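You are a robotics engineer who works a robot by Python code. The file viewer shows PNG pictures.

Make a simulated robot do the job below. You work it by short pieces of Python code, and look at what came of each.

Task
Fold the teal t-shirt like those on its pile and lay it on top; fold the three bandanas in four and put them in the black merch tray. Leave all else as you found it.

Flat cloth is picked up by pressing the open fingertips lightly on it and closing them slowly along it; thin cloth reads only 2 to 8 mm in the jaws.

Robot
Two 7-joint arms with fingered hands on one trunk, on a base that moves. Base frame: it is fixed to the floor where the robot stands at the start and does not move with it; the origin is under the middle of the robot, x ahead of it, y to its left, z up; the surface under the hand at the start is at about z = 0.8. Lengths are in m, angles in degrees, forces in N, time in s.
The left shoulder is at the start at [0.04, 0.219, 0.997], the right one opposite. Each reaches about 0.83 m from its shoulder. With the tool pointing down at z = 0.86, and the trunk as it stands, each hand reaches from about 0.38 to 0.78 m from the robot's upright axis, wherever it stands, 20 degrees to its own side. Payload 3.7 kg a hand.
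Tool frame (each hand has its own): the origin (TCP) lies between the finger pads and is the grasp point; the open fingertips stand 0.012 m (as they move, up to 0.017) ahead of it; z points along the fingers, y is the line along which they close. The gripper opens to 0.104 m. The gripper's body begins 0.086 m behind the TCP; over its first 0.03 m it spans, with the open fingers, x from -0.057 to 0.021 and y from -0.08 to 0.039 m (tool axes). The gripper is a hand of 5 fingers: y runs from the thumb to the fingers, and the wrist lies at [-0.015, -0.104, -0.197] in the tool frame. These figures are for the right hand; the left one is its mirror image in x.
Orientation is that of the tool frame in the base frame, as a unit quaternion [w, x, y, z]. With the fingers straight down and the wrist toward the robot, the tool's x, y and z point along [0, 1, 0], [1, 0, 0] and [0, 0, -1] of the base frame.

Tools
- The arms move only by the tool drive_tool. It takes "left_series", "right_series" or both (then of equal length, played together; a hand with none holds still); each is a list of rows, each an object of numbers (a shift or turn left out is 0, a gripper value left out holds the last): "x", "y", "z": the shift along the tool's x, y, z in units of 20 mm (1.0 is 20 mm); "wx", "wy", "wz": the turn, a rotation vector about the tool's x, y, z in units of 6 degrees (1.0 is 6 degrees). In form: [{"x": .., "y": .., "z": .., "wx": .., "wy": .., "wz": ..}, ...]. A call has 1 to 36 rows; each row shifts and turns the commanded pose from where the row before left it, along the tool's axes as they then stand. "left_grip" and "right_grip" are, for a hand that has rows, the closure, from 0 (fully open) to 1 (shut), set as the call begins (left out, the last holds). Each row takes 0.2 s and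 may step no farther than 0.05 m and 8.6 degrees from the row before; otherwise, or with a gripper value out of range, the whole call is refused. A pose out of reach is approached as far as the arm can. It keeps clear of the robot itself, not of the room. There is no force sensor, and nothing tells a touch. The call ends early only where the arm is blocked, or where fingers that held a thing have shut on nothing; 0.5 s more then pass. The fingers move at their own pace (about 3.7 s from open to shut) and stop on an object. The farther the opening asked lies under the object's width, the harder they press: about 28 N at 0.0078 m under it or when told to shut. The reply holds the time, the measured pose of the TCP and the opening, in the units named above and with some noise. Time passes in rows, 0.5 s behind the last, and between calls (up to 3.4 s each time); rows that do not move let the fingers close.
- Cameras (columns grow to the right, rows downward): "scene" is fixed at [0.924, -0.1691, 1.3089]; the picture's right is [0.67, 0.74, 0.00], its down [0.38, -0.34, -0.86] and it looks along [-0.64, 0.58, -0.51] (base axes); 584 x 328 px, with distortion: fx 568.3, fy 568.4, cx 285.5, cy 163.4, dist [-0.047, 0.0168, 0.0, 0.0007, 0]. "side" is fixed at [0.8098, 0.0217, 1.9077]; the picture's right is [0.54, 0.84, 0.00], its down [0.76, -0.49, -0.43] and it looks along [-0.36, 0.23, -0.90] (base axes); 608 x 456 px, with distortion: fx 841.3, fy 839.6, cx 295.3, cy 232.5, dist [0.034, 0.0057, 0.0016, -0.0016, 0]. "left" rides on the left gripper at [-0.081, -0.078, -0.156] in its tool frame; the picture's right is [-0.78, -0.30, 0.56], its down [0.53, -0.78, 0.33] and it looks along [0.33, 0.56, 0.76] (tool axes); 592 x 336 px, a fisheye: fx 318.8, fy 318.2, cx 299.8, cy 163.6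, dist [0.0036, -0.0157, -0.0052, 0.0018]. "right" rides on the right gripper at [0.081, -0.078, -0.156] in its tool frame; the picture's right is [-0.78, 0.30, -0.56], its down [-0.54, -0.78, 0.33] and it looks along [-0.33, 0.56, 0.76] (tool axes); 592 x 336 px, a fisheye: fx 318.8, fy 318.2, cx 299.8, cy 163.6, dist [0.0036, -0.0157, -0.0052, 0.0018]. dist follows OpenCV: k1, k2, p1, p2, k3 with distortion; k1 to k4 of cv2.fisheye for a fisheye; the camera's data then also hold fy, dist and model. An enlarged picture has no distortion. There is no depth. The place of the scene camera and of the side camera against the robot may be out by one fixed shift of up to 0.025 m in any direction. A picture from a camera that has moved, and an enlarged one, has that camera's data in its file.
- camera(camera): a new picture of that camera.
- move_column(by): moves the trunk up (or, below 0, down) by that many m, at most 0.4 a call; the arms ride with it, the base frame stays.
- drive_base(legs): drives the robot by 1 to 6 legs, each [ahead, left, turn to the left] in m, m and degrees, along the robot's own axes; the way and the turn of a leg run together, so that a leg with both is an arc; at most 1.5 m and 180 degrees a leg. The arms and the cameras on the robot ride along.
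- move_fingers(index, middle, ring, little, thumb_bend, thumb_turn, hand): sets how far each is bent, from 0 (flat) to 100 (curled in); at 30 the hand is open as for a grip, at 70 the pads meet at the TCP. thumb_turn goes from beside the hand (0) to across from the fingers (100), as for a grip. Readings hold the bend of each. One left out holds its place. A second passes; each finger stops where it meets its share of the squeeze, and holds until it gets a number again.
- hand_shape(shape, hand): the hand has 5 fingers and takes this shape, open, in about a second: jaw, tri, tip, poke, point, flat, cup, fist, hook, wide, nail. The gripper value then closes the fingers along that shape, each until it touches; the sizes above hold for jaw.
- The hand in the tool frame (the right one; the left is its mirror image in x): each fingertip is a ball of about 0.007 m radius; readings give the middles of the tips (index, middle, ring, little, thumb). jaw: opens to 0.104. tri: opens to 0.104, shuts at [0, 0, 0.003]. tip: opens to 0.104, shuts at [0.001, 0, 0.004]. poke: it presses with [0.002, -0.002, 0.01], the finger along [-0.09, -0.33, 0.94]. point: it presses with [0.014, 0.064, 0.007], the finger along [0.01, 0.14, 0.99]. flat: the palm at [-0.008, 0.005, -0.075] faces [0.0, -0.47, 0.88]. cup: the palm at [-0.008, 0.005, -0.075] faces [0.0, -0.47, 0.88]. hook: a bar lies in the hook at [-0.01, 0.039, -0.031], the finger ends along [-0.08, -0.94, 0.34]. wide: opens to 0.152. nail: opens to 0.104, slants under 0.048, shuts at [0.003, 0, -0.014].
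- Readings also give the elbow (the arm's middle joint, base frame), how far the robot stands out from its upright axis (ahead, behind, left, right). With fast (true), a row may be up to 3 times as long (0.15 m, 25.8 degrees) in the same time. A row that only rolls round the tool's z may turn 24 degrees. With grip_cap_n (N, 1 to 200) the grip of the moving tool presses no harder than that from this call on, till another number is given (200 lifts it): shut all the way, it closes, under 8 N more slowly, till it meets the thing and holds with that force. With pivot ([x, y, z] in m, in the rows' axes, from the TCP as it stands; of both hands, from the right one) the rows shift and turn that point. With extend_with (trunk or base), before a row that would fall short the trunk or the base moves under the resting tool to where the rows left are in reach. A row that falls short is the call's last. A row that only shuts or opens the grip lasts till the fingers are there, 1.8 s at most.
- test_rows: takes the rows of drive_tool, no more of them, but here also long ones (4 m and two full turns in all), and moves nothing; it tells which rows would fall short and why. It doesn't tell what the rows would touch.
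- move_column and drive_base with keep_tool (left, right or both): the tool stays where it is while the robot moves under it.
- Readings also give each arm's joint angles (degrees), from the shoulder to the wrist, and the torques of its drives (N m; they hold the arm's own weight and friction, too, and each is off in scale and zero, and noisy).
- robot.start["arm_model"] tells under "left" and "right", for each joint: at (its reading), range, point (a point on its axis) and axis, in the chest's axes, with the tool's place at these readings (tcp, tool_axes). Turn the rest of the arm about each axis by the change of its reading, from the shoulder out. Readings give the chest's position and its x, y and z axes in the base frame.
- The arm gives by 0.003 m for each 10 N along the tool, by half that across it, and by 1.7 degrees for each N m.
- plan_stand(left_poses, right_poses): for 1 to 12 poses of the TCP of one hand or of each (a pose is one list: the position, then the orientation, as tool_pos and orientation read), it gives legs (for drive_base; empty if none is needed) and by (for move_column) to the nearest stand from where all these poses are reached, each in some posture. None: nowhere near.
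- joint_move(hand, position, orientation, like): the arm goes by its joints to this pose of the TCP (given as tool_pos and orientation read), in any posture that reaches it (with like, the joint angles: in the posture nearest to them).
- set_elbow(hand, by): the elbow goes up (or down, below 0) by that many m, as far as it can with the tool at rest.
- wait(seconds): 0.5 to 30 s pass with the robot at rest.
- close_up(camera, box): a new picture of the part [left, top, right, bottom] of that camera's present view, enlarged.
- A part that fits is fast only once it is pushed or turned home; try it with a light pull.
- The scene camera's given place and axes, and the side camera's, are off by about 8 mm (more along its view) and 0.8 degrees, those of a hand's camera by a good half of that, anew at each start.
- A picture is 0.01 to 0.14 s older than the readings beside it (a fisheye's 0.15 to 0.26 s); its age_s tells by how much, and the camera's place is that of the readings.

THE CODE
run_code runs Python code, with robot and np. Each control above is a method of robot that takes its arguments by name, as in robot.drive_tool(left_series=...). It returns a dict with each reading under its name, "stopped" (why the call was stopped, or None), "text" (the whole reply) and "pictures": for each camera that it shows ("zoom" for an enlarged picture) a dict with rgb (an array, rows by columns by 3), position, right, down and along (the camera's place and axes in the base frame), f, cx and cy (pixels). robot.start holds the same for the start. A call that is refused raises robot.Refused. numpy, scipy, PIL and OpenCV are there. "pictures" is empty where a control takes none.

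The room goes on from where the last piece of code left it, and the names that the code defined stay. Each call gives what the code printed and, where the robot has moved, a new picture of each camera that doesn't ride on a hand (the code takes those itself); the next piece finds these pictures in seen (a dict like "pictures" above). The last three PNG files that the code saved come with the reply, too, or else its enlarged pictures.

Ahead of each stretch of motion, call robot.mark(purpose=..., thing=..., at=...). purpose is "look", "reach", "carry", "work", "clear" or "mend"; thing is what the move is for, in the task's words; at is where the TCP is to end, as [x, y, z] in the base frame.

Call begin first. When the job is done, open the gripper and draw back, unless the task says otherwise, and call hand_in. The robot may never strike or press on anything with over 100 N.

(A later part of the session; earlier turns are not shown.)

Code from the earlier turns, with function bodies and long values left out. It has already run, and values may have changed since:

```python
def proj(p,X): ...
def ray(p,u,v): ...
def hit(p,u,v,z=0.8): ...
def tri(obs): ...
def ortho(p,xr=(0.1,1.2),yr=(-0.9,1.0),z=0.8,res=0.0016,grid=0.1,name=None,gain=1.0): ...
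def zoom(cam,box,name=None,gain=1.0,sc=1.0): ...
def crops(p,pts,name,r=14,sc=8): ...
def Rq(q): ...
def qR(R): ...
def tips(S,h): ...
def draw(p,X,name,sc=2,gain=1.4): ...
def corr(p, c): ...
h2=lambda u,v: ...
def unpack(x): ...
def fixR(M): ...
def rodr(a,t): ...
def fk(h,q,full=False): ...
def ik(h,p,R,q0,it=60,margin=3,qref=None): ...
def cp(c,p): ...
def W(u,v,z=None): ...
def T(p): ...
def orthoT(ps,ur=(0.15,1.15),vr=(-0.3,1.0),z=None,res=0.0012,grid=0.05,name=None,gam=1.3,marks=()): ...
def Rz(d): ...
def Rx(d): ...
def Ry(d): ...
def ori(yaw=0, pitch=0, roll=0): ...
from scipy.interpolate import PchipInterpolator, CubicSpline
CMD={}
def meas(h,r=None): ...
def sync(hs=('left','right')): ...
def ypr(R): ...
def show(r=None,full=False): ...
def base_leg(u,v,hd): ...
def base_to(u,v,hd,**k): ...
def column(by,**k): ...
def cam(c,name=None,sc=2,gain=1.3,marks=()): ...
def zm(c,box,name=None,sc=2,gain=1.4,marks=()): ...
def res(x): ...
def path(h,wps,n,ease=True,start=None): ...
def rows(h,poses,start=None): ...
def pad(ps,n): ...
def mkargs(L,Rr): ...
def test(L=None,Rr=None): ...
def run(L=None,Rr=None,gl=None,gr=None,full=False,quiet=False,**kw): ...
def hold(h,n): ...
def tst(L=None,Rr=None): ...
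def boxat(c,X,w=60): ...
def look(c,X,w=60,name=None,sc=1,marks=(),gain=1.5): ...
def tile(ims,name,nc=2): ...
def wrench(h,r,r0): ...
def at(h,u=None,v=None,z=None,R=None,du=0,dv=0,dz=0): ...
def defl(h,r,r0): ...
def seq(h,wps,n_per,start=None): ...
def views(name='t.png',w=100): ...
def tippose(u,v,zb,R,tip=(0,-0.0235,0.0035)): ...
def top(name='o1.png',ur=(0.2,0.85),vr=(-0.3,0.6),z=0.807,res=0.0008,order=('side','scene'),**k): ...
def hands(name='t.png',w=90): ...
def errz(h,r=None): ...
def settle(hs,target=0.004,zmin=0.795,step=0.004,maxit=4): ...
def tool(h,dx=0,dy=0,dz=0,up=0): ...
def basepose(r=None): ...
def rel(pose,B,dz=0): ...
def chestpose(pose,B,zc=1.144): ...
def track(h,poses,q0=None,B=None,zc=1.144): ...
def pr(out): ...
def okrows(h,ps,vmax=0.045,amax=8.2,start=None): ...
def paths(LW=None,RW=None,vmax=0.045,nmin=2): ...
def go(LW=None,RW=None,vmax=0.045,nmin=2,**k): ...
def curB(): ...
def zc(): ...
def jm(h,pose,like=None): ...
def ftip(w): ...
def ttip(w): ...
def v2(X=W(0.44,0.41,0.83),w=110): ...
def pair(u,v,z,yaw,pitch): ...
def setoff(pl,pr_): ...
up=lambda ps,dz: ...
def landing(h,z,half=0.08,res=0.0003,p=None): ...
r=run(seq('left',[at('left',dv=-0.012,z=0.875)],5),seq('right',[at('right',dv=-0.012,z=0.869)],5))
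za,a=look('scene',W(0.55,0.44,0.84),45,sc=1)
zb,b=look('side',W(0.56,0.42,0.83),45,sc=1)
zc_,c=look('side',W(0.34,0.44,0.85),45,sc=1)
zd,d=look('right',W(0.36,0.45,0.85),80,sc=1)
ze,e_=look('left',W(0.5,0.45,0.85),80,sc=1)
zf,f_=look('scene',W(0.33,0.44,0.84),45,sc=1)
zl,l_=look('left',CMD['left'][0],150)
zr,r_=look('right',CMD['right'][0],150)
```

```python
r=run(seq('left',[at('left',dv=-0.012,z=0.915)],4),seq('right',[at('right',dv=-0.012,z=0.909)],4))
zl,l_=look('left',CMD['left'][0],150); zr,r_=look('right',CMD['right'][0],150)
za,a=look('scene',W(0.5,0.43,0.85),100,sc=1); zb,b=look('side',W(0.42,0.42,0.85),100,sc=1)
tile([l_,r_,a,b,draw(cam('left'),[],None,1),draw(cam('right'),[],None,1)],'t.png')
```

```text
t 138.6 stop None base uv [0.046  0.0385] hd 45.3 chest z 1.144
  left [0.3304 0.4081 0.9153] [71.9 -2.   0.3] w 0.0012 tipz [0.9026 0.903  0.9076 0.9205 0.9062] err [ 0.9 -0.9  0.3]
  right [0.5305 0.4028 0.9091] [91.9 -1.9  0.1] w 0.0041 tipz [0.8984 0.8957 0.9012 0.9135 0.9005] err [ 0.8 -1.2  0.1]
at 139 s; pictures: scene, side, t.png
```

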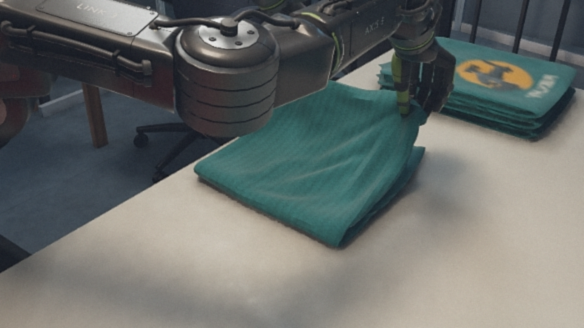

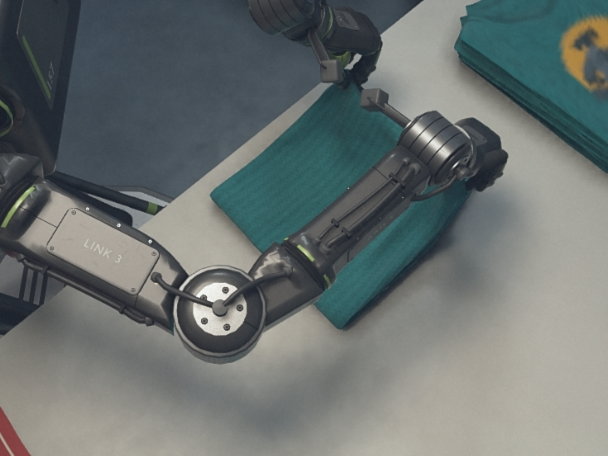

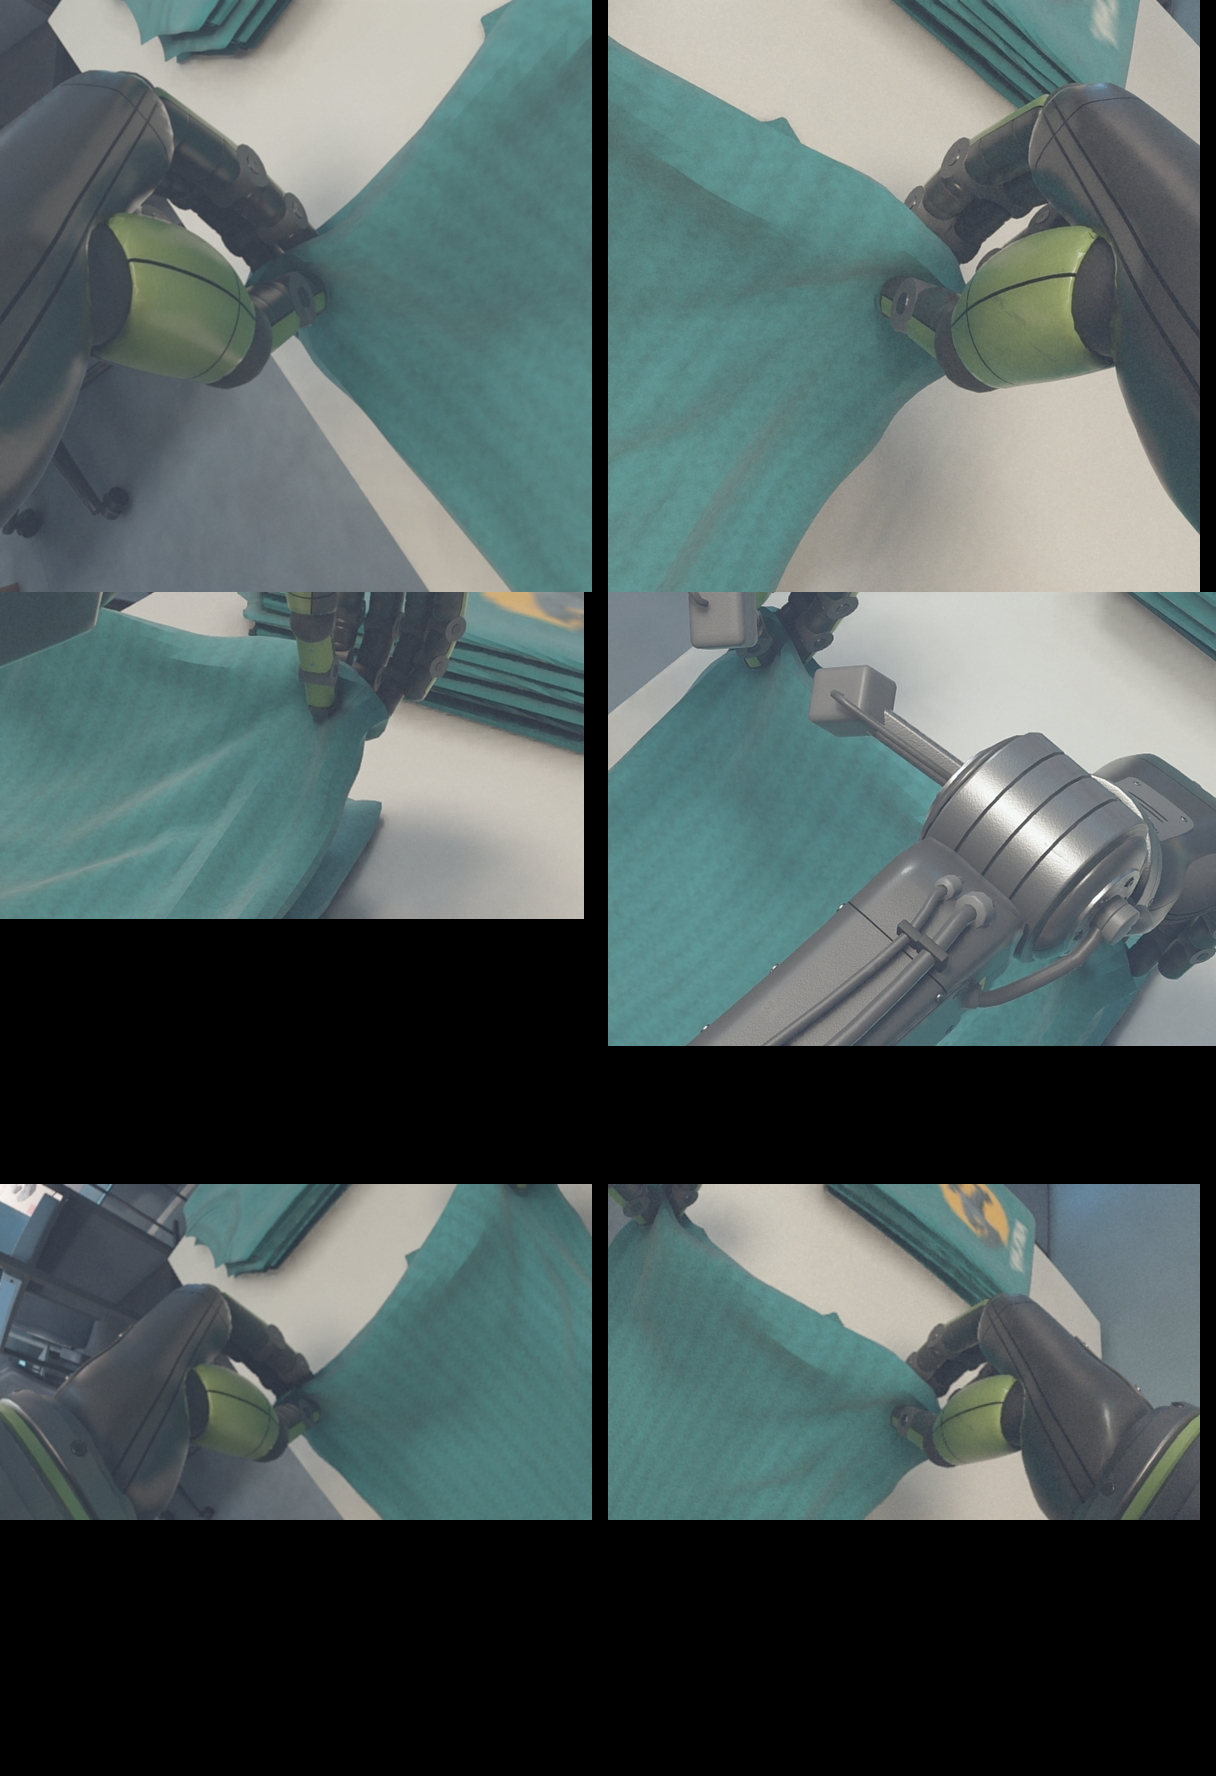

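```python
robot.mark(purpose='mend',thing='teal t-shirt',at=list(W(0.53,0.43,0.83)))
r=run(seq('left',[at('left',u=0.334,v=0.425,z=0.87),at('left',u=0.336,v=0.436,z=0.832)],[4,5]),seq('right',[at('right',v=0.42,z=0.866),at('right',v=0.428,z=0.832)],[4,5]))
zl,l_=look('left',CMD['left'][0],150); zr,r_=look('right',CMD['right'][0],150)
za,a=look('scene',W(0.5,0.43,0.83),90,sc=1); zb,b=look('side',W(0.45,0.44,0.83),100,sc=1)
tile([l_,r_,a,b],'t.png')
k=dict(ur=(0.28,0.64),vr=(0.36,0.56),res=0.0005,grid=0.02,gam=1.6)
tile([orthoT(cam('left'),z=0.809,**k),orthoT(cam('right'),z=0.802,**k),orthoT(za,z=0.806,**k)],'o1.png',3)
```

```text
t 141.0 stop None base uv [0.046  0.0385] hd 45.3 chest z 1.1443
  left [0.3366 0.4358 0.8332] [71.9 -2.1  0.2] w 0.0 tipz [0.8205 0.822  0.8254 0.8383 0.8241] err [ 0.6 -0.2  1.2]
  right [0.53   0.427  0.8322] [91.9 -1.9  0.1] w 0.0041 tipz [0.8215 0.8188 0.8243 0.8366 0.8236] err [ 0.3 -1.   0.2]
at 143 s; pictures: scene, side, t.png, o1.png
```

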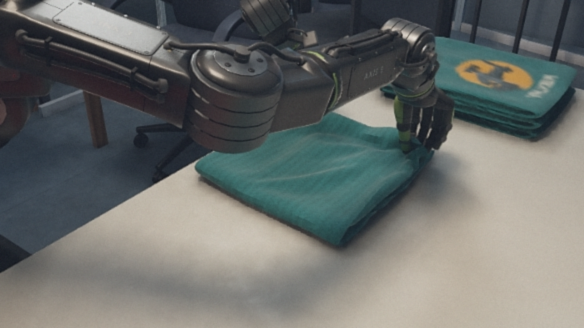

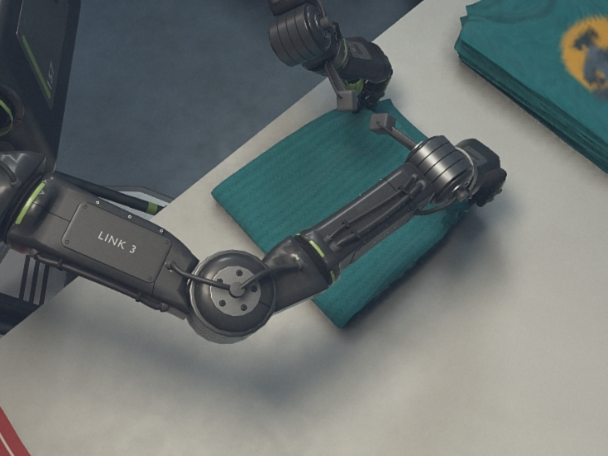

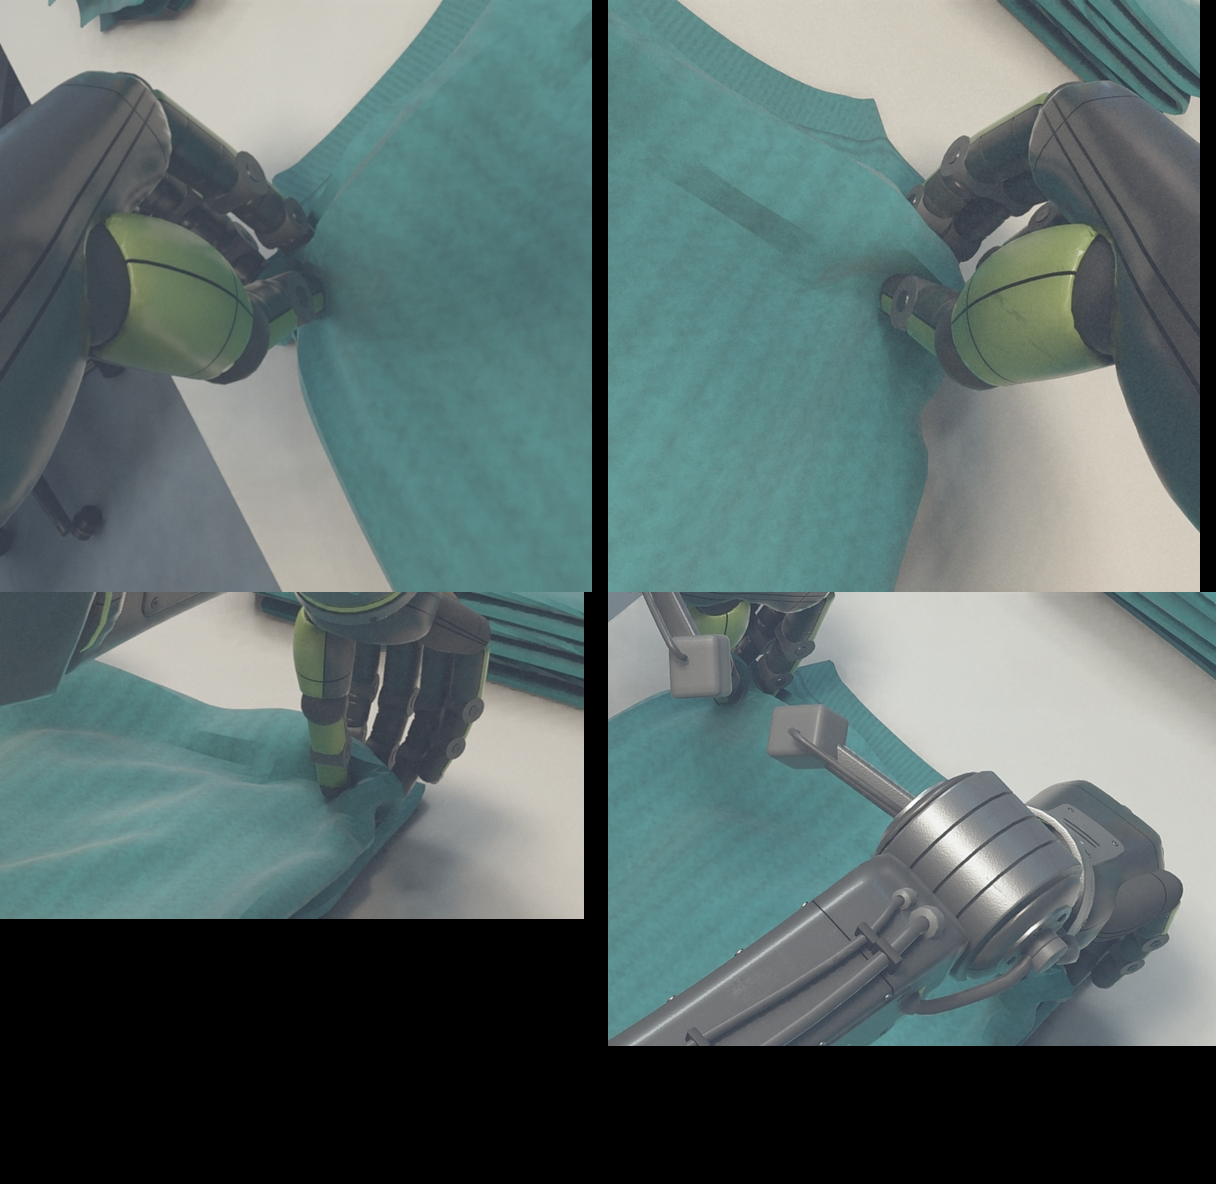

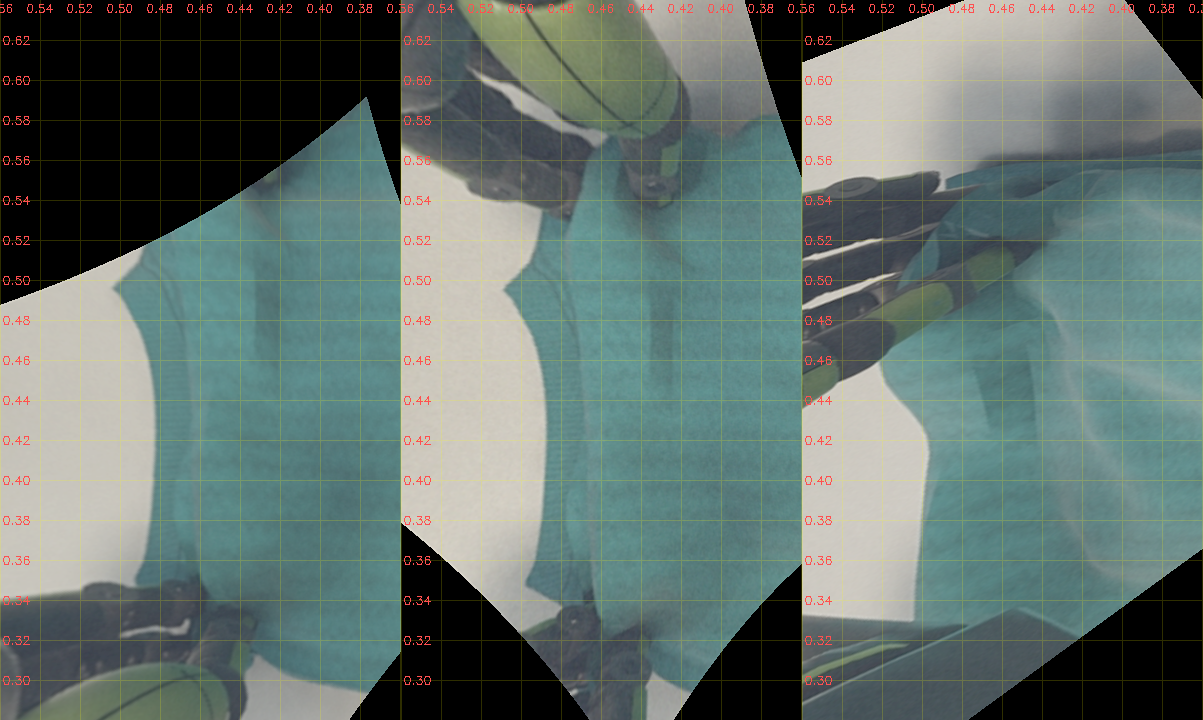

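```python
r=run(seq('left',[tool('left',dy=0.02),tool('left',dy=0.032,up=0.012),tool('left',dy=0.04,up=0.05)],[7,3,4]),seq('right',[tool('right',dy=0.02),tool('right',dy=0.032,up=0.012),tool('right',dy=0.04,up=0.05)],[7,3,4]),gl=0.5,gr=0.5)
def v3(X=W(0.45,0.44,0.83)):
    zl,l_=look('left',CMD['left'][0]-[0,0,0.04],170); zr,r_=look('right',CMD['right'][0]-[0,0,0.04],170)
    za,a=look('scene',X,110,sc=1); zb,b=look('side',X,110,sc=1)
    tile([l_,r_,a,b],'t.png')
    k=dict(ur=(0.24,0.64),vr=(0.34,0.56),res=0.00055,grid=0.02,gam=1.6)
    tile([orthoT(cam('left'),z=0.815,**k),orthoT(cam('right'),z=0.808,**k),orthoT(zb,z=0.812,**k)],'o1.png',3)
v3()
```

```text
t 147.7 stop None base uv [0.046  0.0385] hd 45.3 chest z 1.1452
  left [0.3493 0.4733 0.8802] [71.9 -2.1  0.2] w 0.0517 tipz [0.8679 0.8682 0.8714 0.8836 0.8721] err [ 1.  -0.7 -0.4]
  right [0.5284 0.4676 0.8811] [91.9 -1.9  0.1] w 0.052 tipz [0.869  0.869  0.8731 0.8841 0.8727] err [ 0.1 -0.4  0.5]
at 148 s; pictures: scene, side, t.png, o1.png
```

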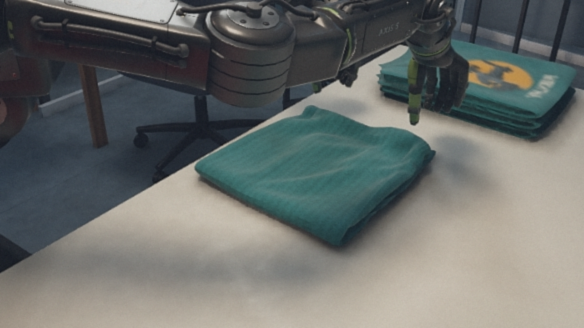

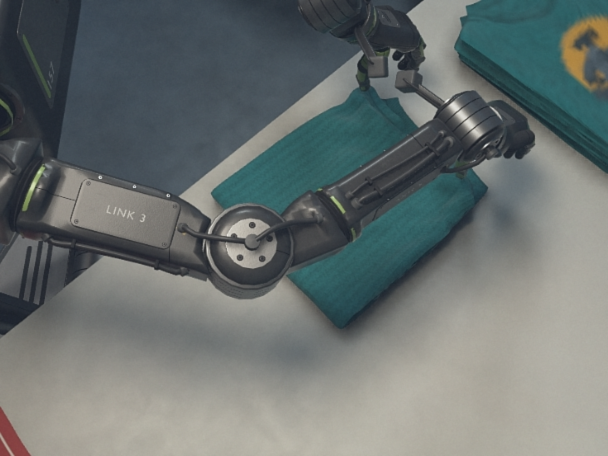

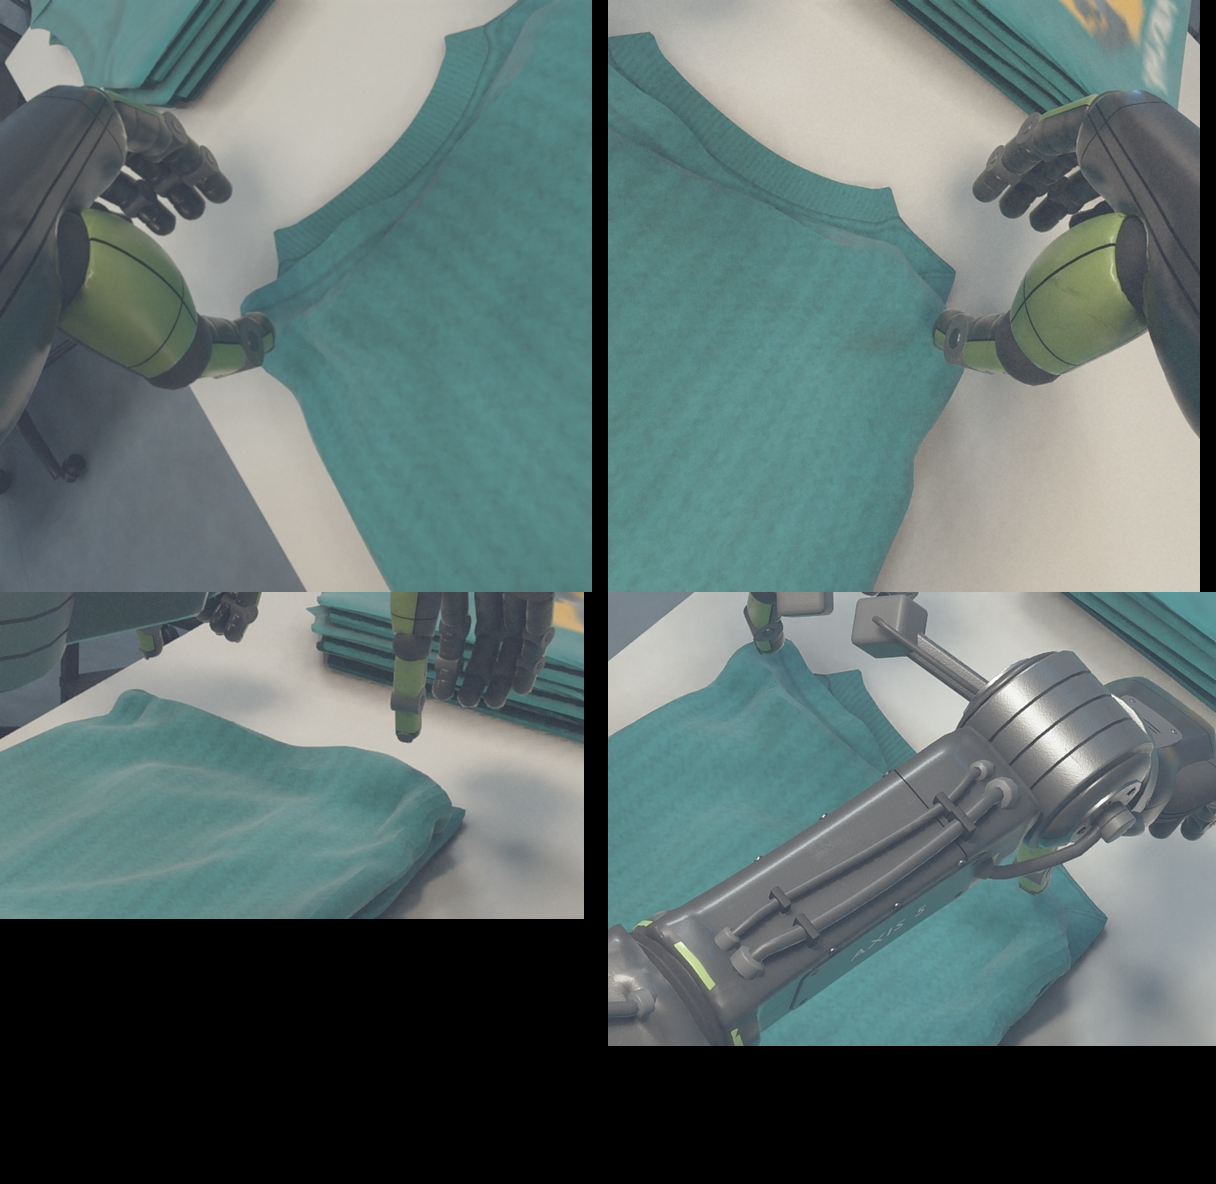

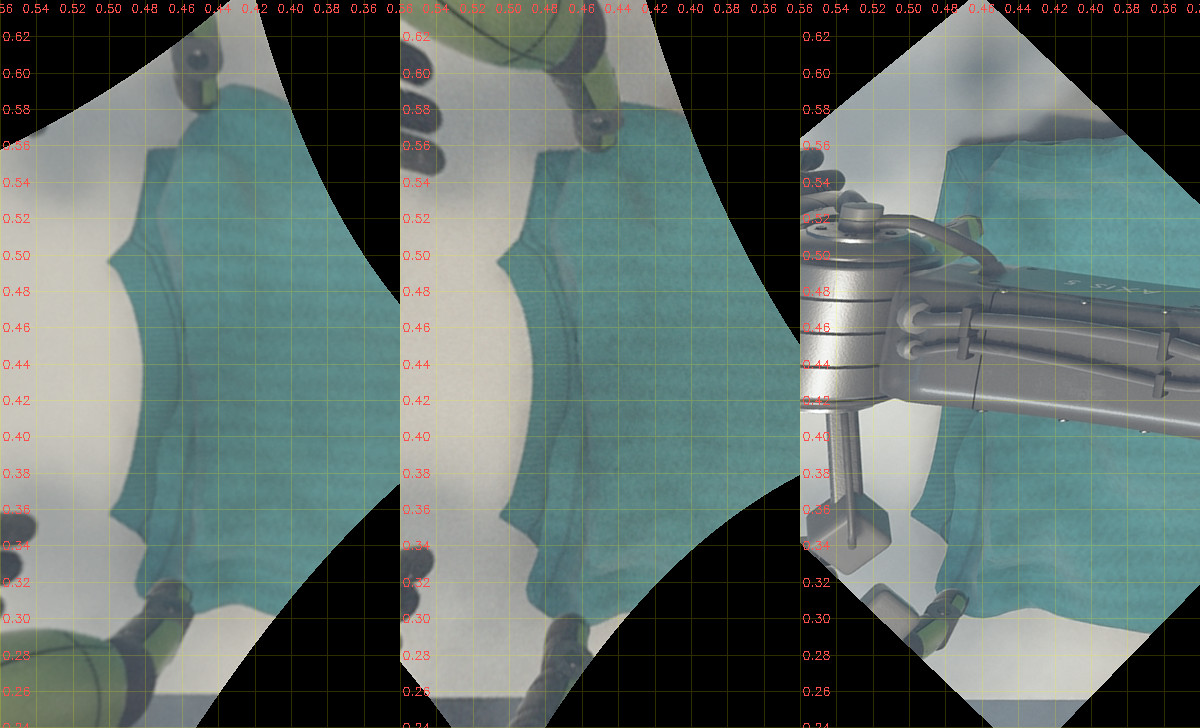

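```python
def pinchpose(h,thumb,yaw,w,step,zf):
    """pose with the thumb ball over thumb=(u,v), fingers' underside at zf, thumb's underside step higher"""
    d=w+0.014; pit=-np.degrees(np.arcsin(min(0.45,(step-0.0007)/d))); R=ori(yaw,pit)
    p=W(thumb[0],thumb[1],0)-R@np.array([0,-d/2,0.0033]); f=p+R@np.array([0,d/2,0.004]); p[2]+=zf+0.007-f[2]
    return (p,R)
def thumb_for(index,yaw,w,h):
    y=np.array([np.cos(np.radians(yaw)),np.sin(np.radians(yaw))]); x=np.array([-y[1],y[0]])
    return np.array(index)-(w+0.014)*y+(0.006 if h=='left' else -0.006)*x
w0=0.052
TLp=thumb_for((0.360,0.485),68,w0,'left'); TRp=thumb_for((0.517,0.480),94,w0,'right'); print(TLp,TRp)
pl_=pinchpose('left',TLp,68,w0,0.008,0.8065); pr_=pinchpose('right',TRp,94,w0,0.008,0.801)
r=go([up(pl_,0.03),up(pl_,0.008)],[up(pr_,0.03),up(pr_,0.008)],vmax=0.015); rfree=r
tile([landing('left',0.8075),landing('right',0.802),look('left',CMD['left'][0],130)[1],look('right',CMD['right'][0],130)[1]],'t.png')
```

```text
[0.3297 0.4261] [0.5276 0.4146]
t 149.3 stop None base uv [0.046  0.0385] hd 45.3 chest z 1.1451
  left [0.3426 0.4561 0.8289] [67.9 -6.1  0.1] w 0.0517 tipz [0.8143 0.8145 0.8178 0.8297 0.8233] err [ 0.5 -0.7 -0.2]
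  right [0.5259 0.447  0.8232] [94.  -6.5  0.2] w 0.052 tipz [0.8085 0.8085 0.8125 0.8234 0.8175] err [ 0.7 -0.7 -0.4]
at 149 s; pictures: scene, side, t.png
```

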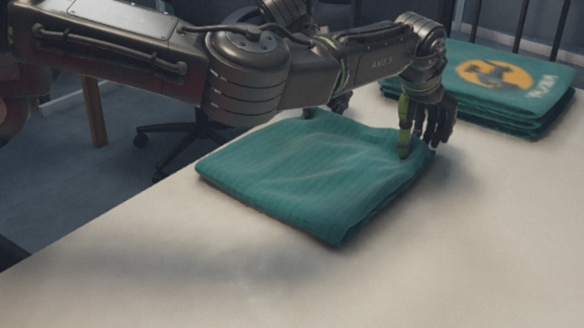

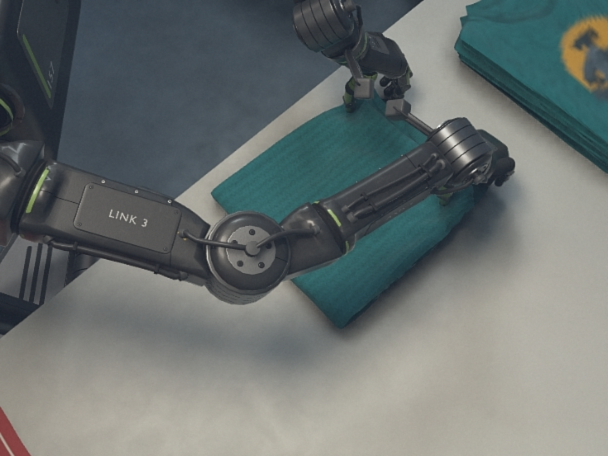

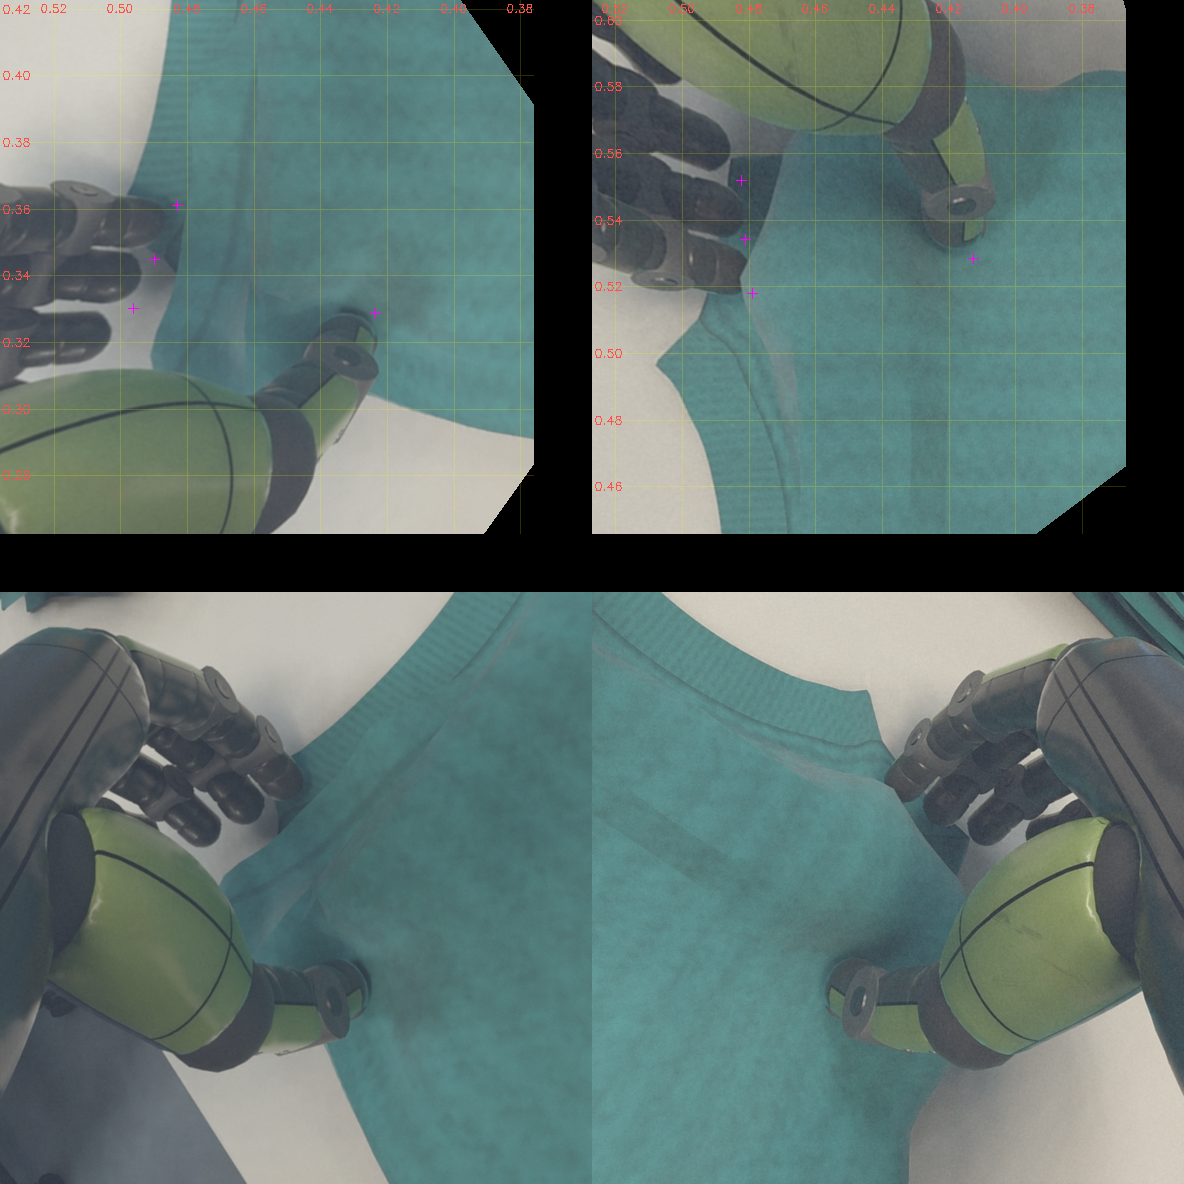

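```python
zL,zR=0.8065-0.005,0.801-0.005
r=run(seq('left',[pinchpose('left',TLp,68,w0,0.008,zL)],3),seq('right',[pinchpose('right',TRp,94,w0,0.008,zR)],3))
print(wrench('left',r,rfree),wrench('right',r,rfree),defl('left',r,rfree),defl('right',r,rfree))
ws=[0.0464,0.0408,0.0352,0.0296,0.024,0.024]
r=run([pinchpose('left',TLp,68,w,0.008,zL) for w in ws],[pinchpose('right',TRp,94,w,0.008,zR) for w in ws],gl=1-0.024/0.104,gr=1-0.024/0.104)
print(wrench('left',r,rfree),wrench('right',r,rfree))
v2(W(0.45,0.44,0.83),w=100)
```

```text
t 150.4 stop None base uv [0.046  0.0385] hd 45.3 chest z 1.1452
  left [0.3433 0.457  0.8206] [68.1 -5.8 -0.1] w 0.052 tipz [0.8064 0.8064 0.8096 0.8215 0.8141] err [1.2 0.2 4.5]
  right [0.5251 0.4482 0.8155] [93.8 -6.  -0.1] w 0.0522 tipz [0.8006 0.8009 0.8052 0.8162 0.8095] err [-0.2  0.6  4.9]
[1.3 0.7 8.8] [ 1.2 -0.5  8.6] [0.9 0.  0.  0.  0.7] [1.5 1.1 0.  0.  0. ]
t 152.2 stop None base uv [0.046  0.0386] hd 45.3 chest z 1.1437
  left [0.3384 0.4447 0.8196] [ 68.3 -10.5  -0.1] w 0.0161 tipz [0.8066 0.8059 0.8099 0.8215 0.8128] err [1.4 0.8 3.5]
  right [0.5251 0.4362 0.8155] [ 94.  -10.3   0.2] w 0.0156 tipz [0.8018 0.8024 0.8052 0.8192 0.8097] err [-1.2  2.4  4.9]
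[2.9 0.5 6.3] [4.2 2.8 6.7]
at 153 s; pictures: scene, side, t.png
```

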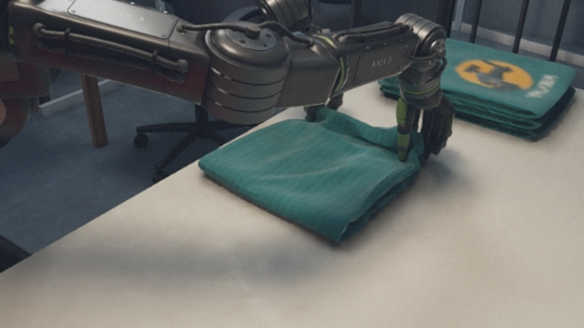

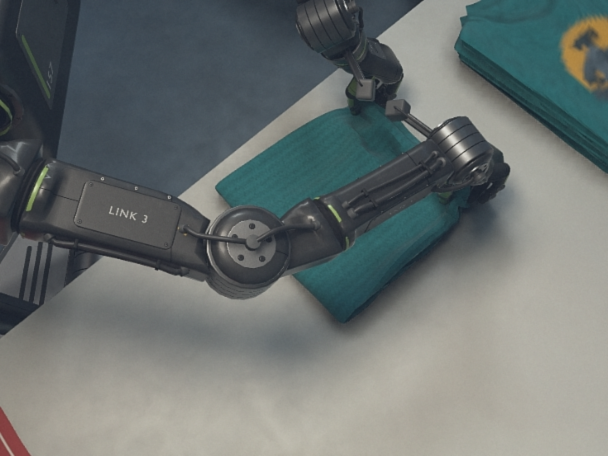

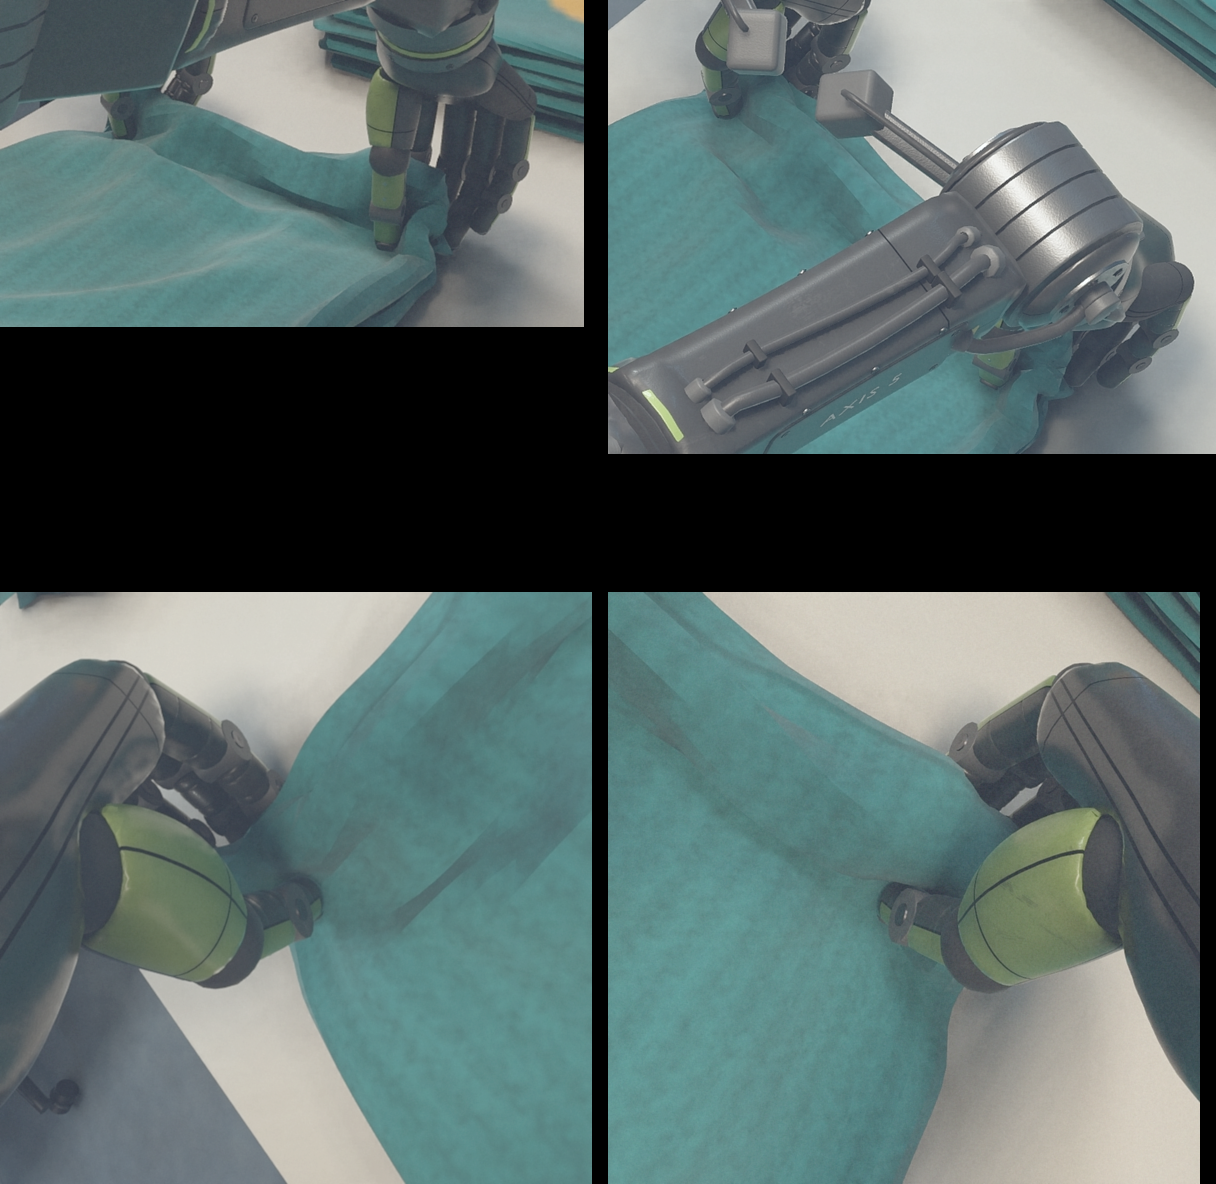

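```python
def shift(ps,du=0,dv=0,dz=0): return (ps[0]+W(du,dv,0)+[0,0,dz],ps[1])
ws=[0.018,0.012,0.010,0.010,0.010]
r=run([pinchpose('left',TLp,68,w,0.0075,zL) for w in ws],[pinchpose('right',TRp,94,w,0.0075,zR) for w in ws],gl=1,gr=1)
robot.mark(purpose='carry',thing='teal t-shirt',at=list(W(0.41,0.77,0.9)))
r=run(seq('left',[at('left',dv=-0.012,z=0.89,R=ori(68,-10))],6),seq('right',[at('right',dv=-0.012,z=0.885,R=ori(94,-10))],6))
print(r['left_fingertips'],r['right_fingertips'])
v2(W(0.45,0.43,0.84),w=100)
```

```text
t 154.2 stop None base uv [0.046  0.0385] hd 45.3 chest z 1.1437
  left [0.3349 0.4387 0.8189] [ 68.1 -16.   -0.1] w 0.0046 tipz [0.807  0.8067 0.8093 0.8208 0.813 ] err [0.5 1.1 3.2]
  right [0.5259 0.4292 0.8151] [ 94.2 -16.    0. ] w 0.0046 tipz [0.8017 0.8011 0.8059 0.8186 0.8094] err [-0.9  2.3  4.9]
t 156.1 stop None base uv [0.046  0.0385] hd 45.3 chest z 1.1445
  left [0.3349 0.4244 0.8898] [ 68.2 -10.1  -0. ] w 0.0009 tipz [0.8753 0.8778 0.8811 0.8944 0.882 ] err [ 0.6 -1.2 -0.2]
  right [0.527  0.4147 0.8851] [ 94.3 -10.    0.4] w 0.0018 tipz [0.8721 0.871  0.8765 0.8889 0.8778] err [ 0.3 -0.3  0.1]
[[-0.006, 0.0108, 0.0057], [0.0098, 0.0083, 0.0036], [0.0282, 0.0027, 0.0012], [0.0431, 0.0028, -0.0123], [-0.006, -0.0064, 0.002]] [[0.0066, 0.0102, 0.0043], [-0.01, 0.0095, 0.0055], [-0.0281, 0.0024, 0.001], [-0.0426, 0.0017, -0.0116], [0.0028, -0.0106, 0.0022]]
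at 156 s; pictures: scene, side, t.png
```

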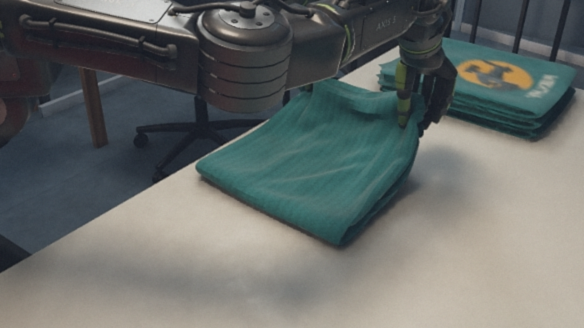

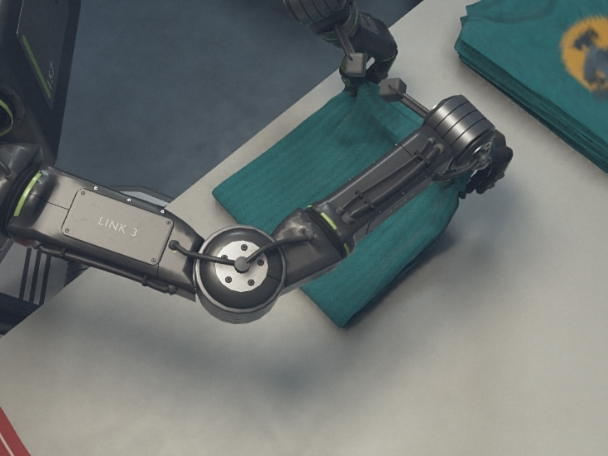

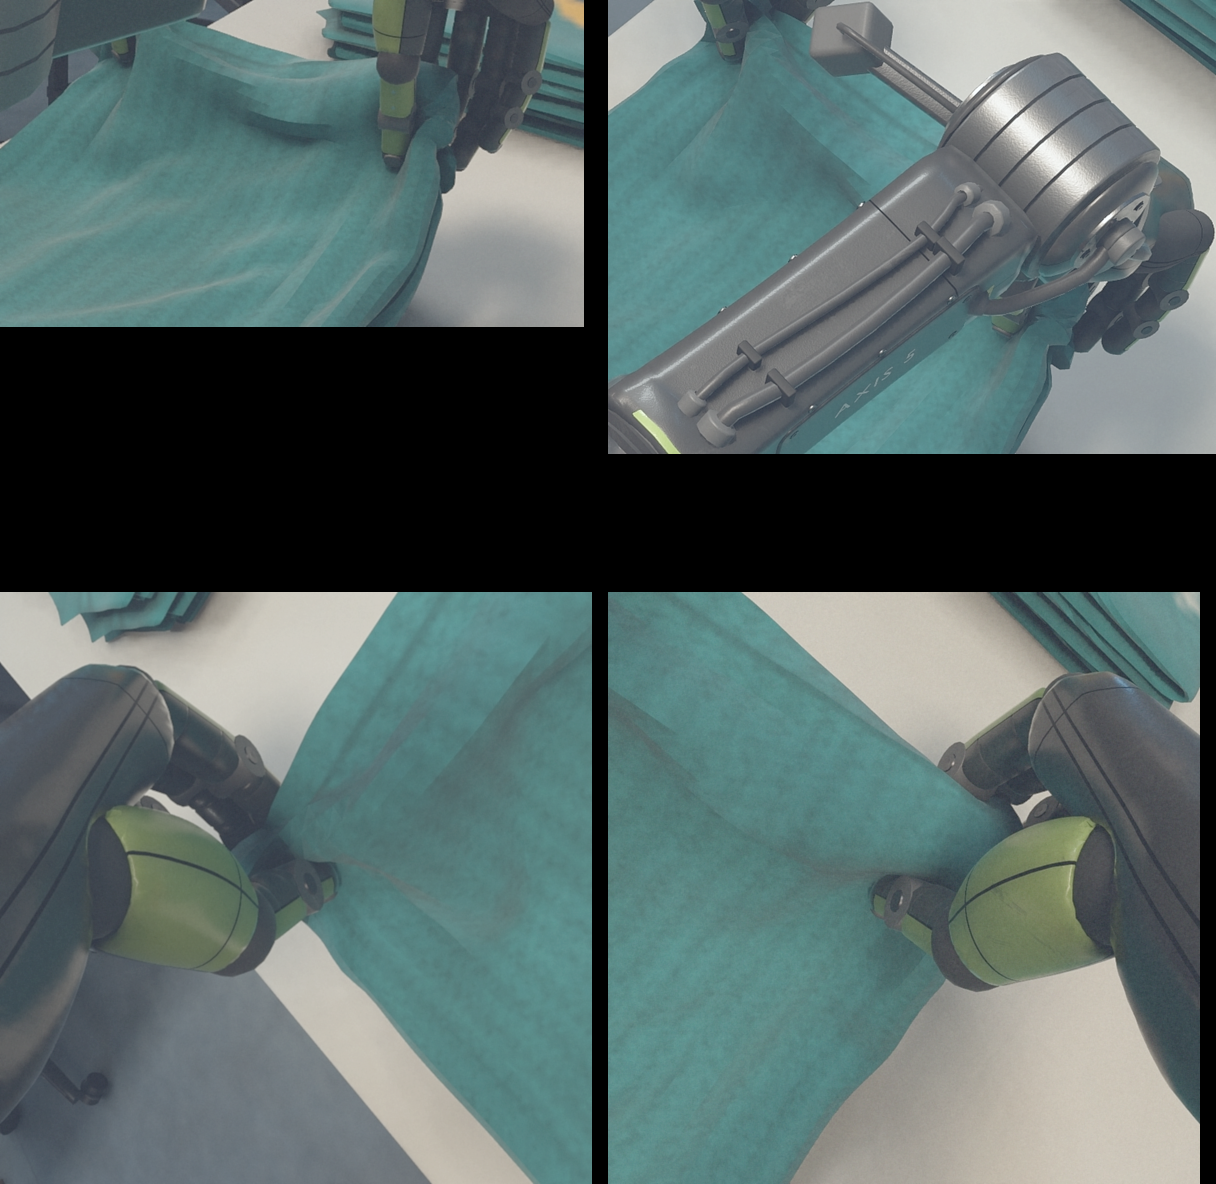

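```python
def setpair(yaw,pitch):
    global OFFP
    G=ori(yaw,pitch); c=(CMD['left'][0]+CMD['right'][0])/2
    OFFP={h:(G.T@(CMD[h][0]-c),G.T@CMD[h][1]) for h in ['left','right']}; print('G',T(c))
def pair(u,v,z,yaw,pitch):
    G=ori(yaw,pitch); c=W(u,v,z); return {h:(c+G@o,G@Q) for h,(o,Q) in OFFP.items()}
def pairpath(Gs,n):
    Gs=np.array(Gs,float); d=np.linalg.norm(np.diff(Gs[:,:3],axis=0),axis=1)+0.004*np.abs(np.diff(Gs[:,3:],axis=0)).max(1)+1e-6; s=np.r_[0,np.cumsum(d)]/d.sum()
    t=np.arange(1,n+1)/n; t=0.5*t+0.5*(0.5-0.5*np.cos(np.pi*t))
    g=PchipInterpolator(s,Gs)(np.clip(t,0,1)); ps=[pair(*x) for x in g]
    return [p['left'] for p in ps],[p['right'] for p in ps]
setpair(86,-10); c=T((CMD['left'][0]+CMD['right'][0])/2)
GA=[(*c,86,-10),(0.432,0.405,0.97,84,6),(0.435,0.395,1.06,80,18)]
GB=[GA[-1],(0.44,0.40,1.13,72,26),(0.45,0.41,1.20,55,32)]
L,R=pairpath(GA,10); L2,R2=pairpath(GB,10); t=tst(L+L2,R+R2)
if 'short' not in t['text']:
    r=run(L,R,full=True)
    v2(W(0.44,0.36,0.92),w=130)
```

```text
G [0.4305 0.4203 0.8875]
['every row is in reach']
t 159.4 stop None base uv [0.046  0.0385] hd 45.3 chest z 1.1446
  left [0.3402 0.4077 1.0617] [61.4 16.9  8.8] w 0.0007 tipz [1.052  1.055  1.0585 1.0735 1.0508] err [ 0.5 -1.7  0.2]
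    q [119.4, 14.6, -104.1, 113.3, 66.5, -101.0, 108.4] tau [12.72, 0.67, 4.84, -3.33, -1.09, -0.49, -0.05] bend [65.0, 68.0, 71.0, 71.0, 69.0, 99.0] elb [0.067  0.4546 1.2942]
  right [0.5318 0.3791 1.0579] [88.  17.8 -3.5] w 0.0 tipz [1.0489 1.0483 1.0523 1.0649 1.0456] err [ 1.5 -1.6 -0.6]
    q [84.3, 43.0, -68.9, 96.6, 74.4, -53.9, 11.3] tau [19.51, 0.92, 6.85, -0.34, -0.36, 1.45, -0.06] bend [64.0, 67.0, 71.0, 72.0, 68.0, 100.0] elb [ 0.5442 -0.0618  1.1281]
at 160 s; pictures: scene, side, t.png
```

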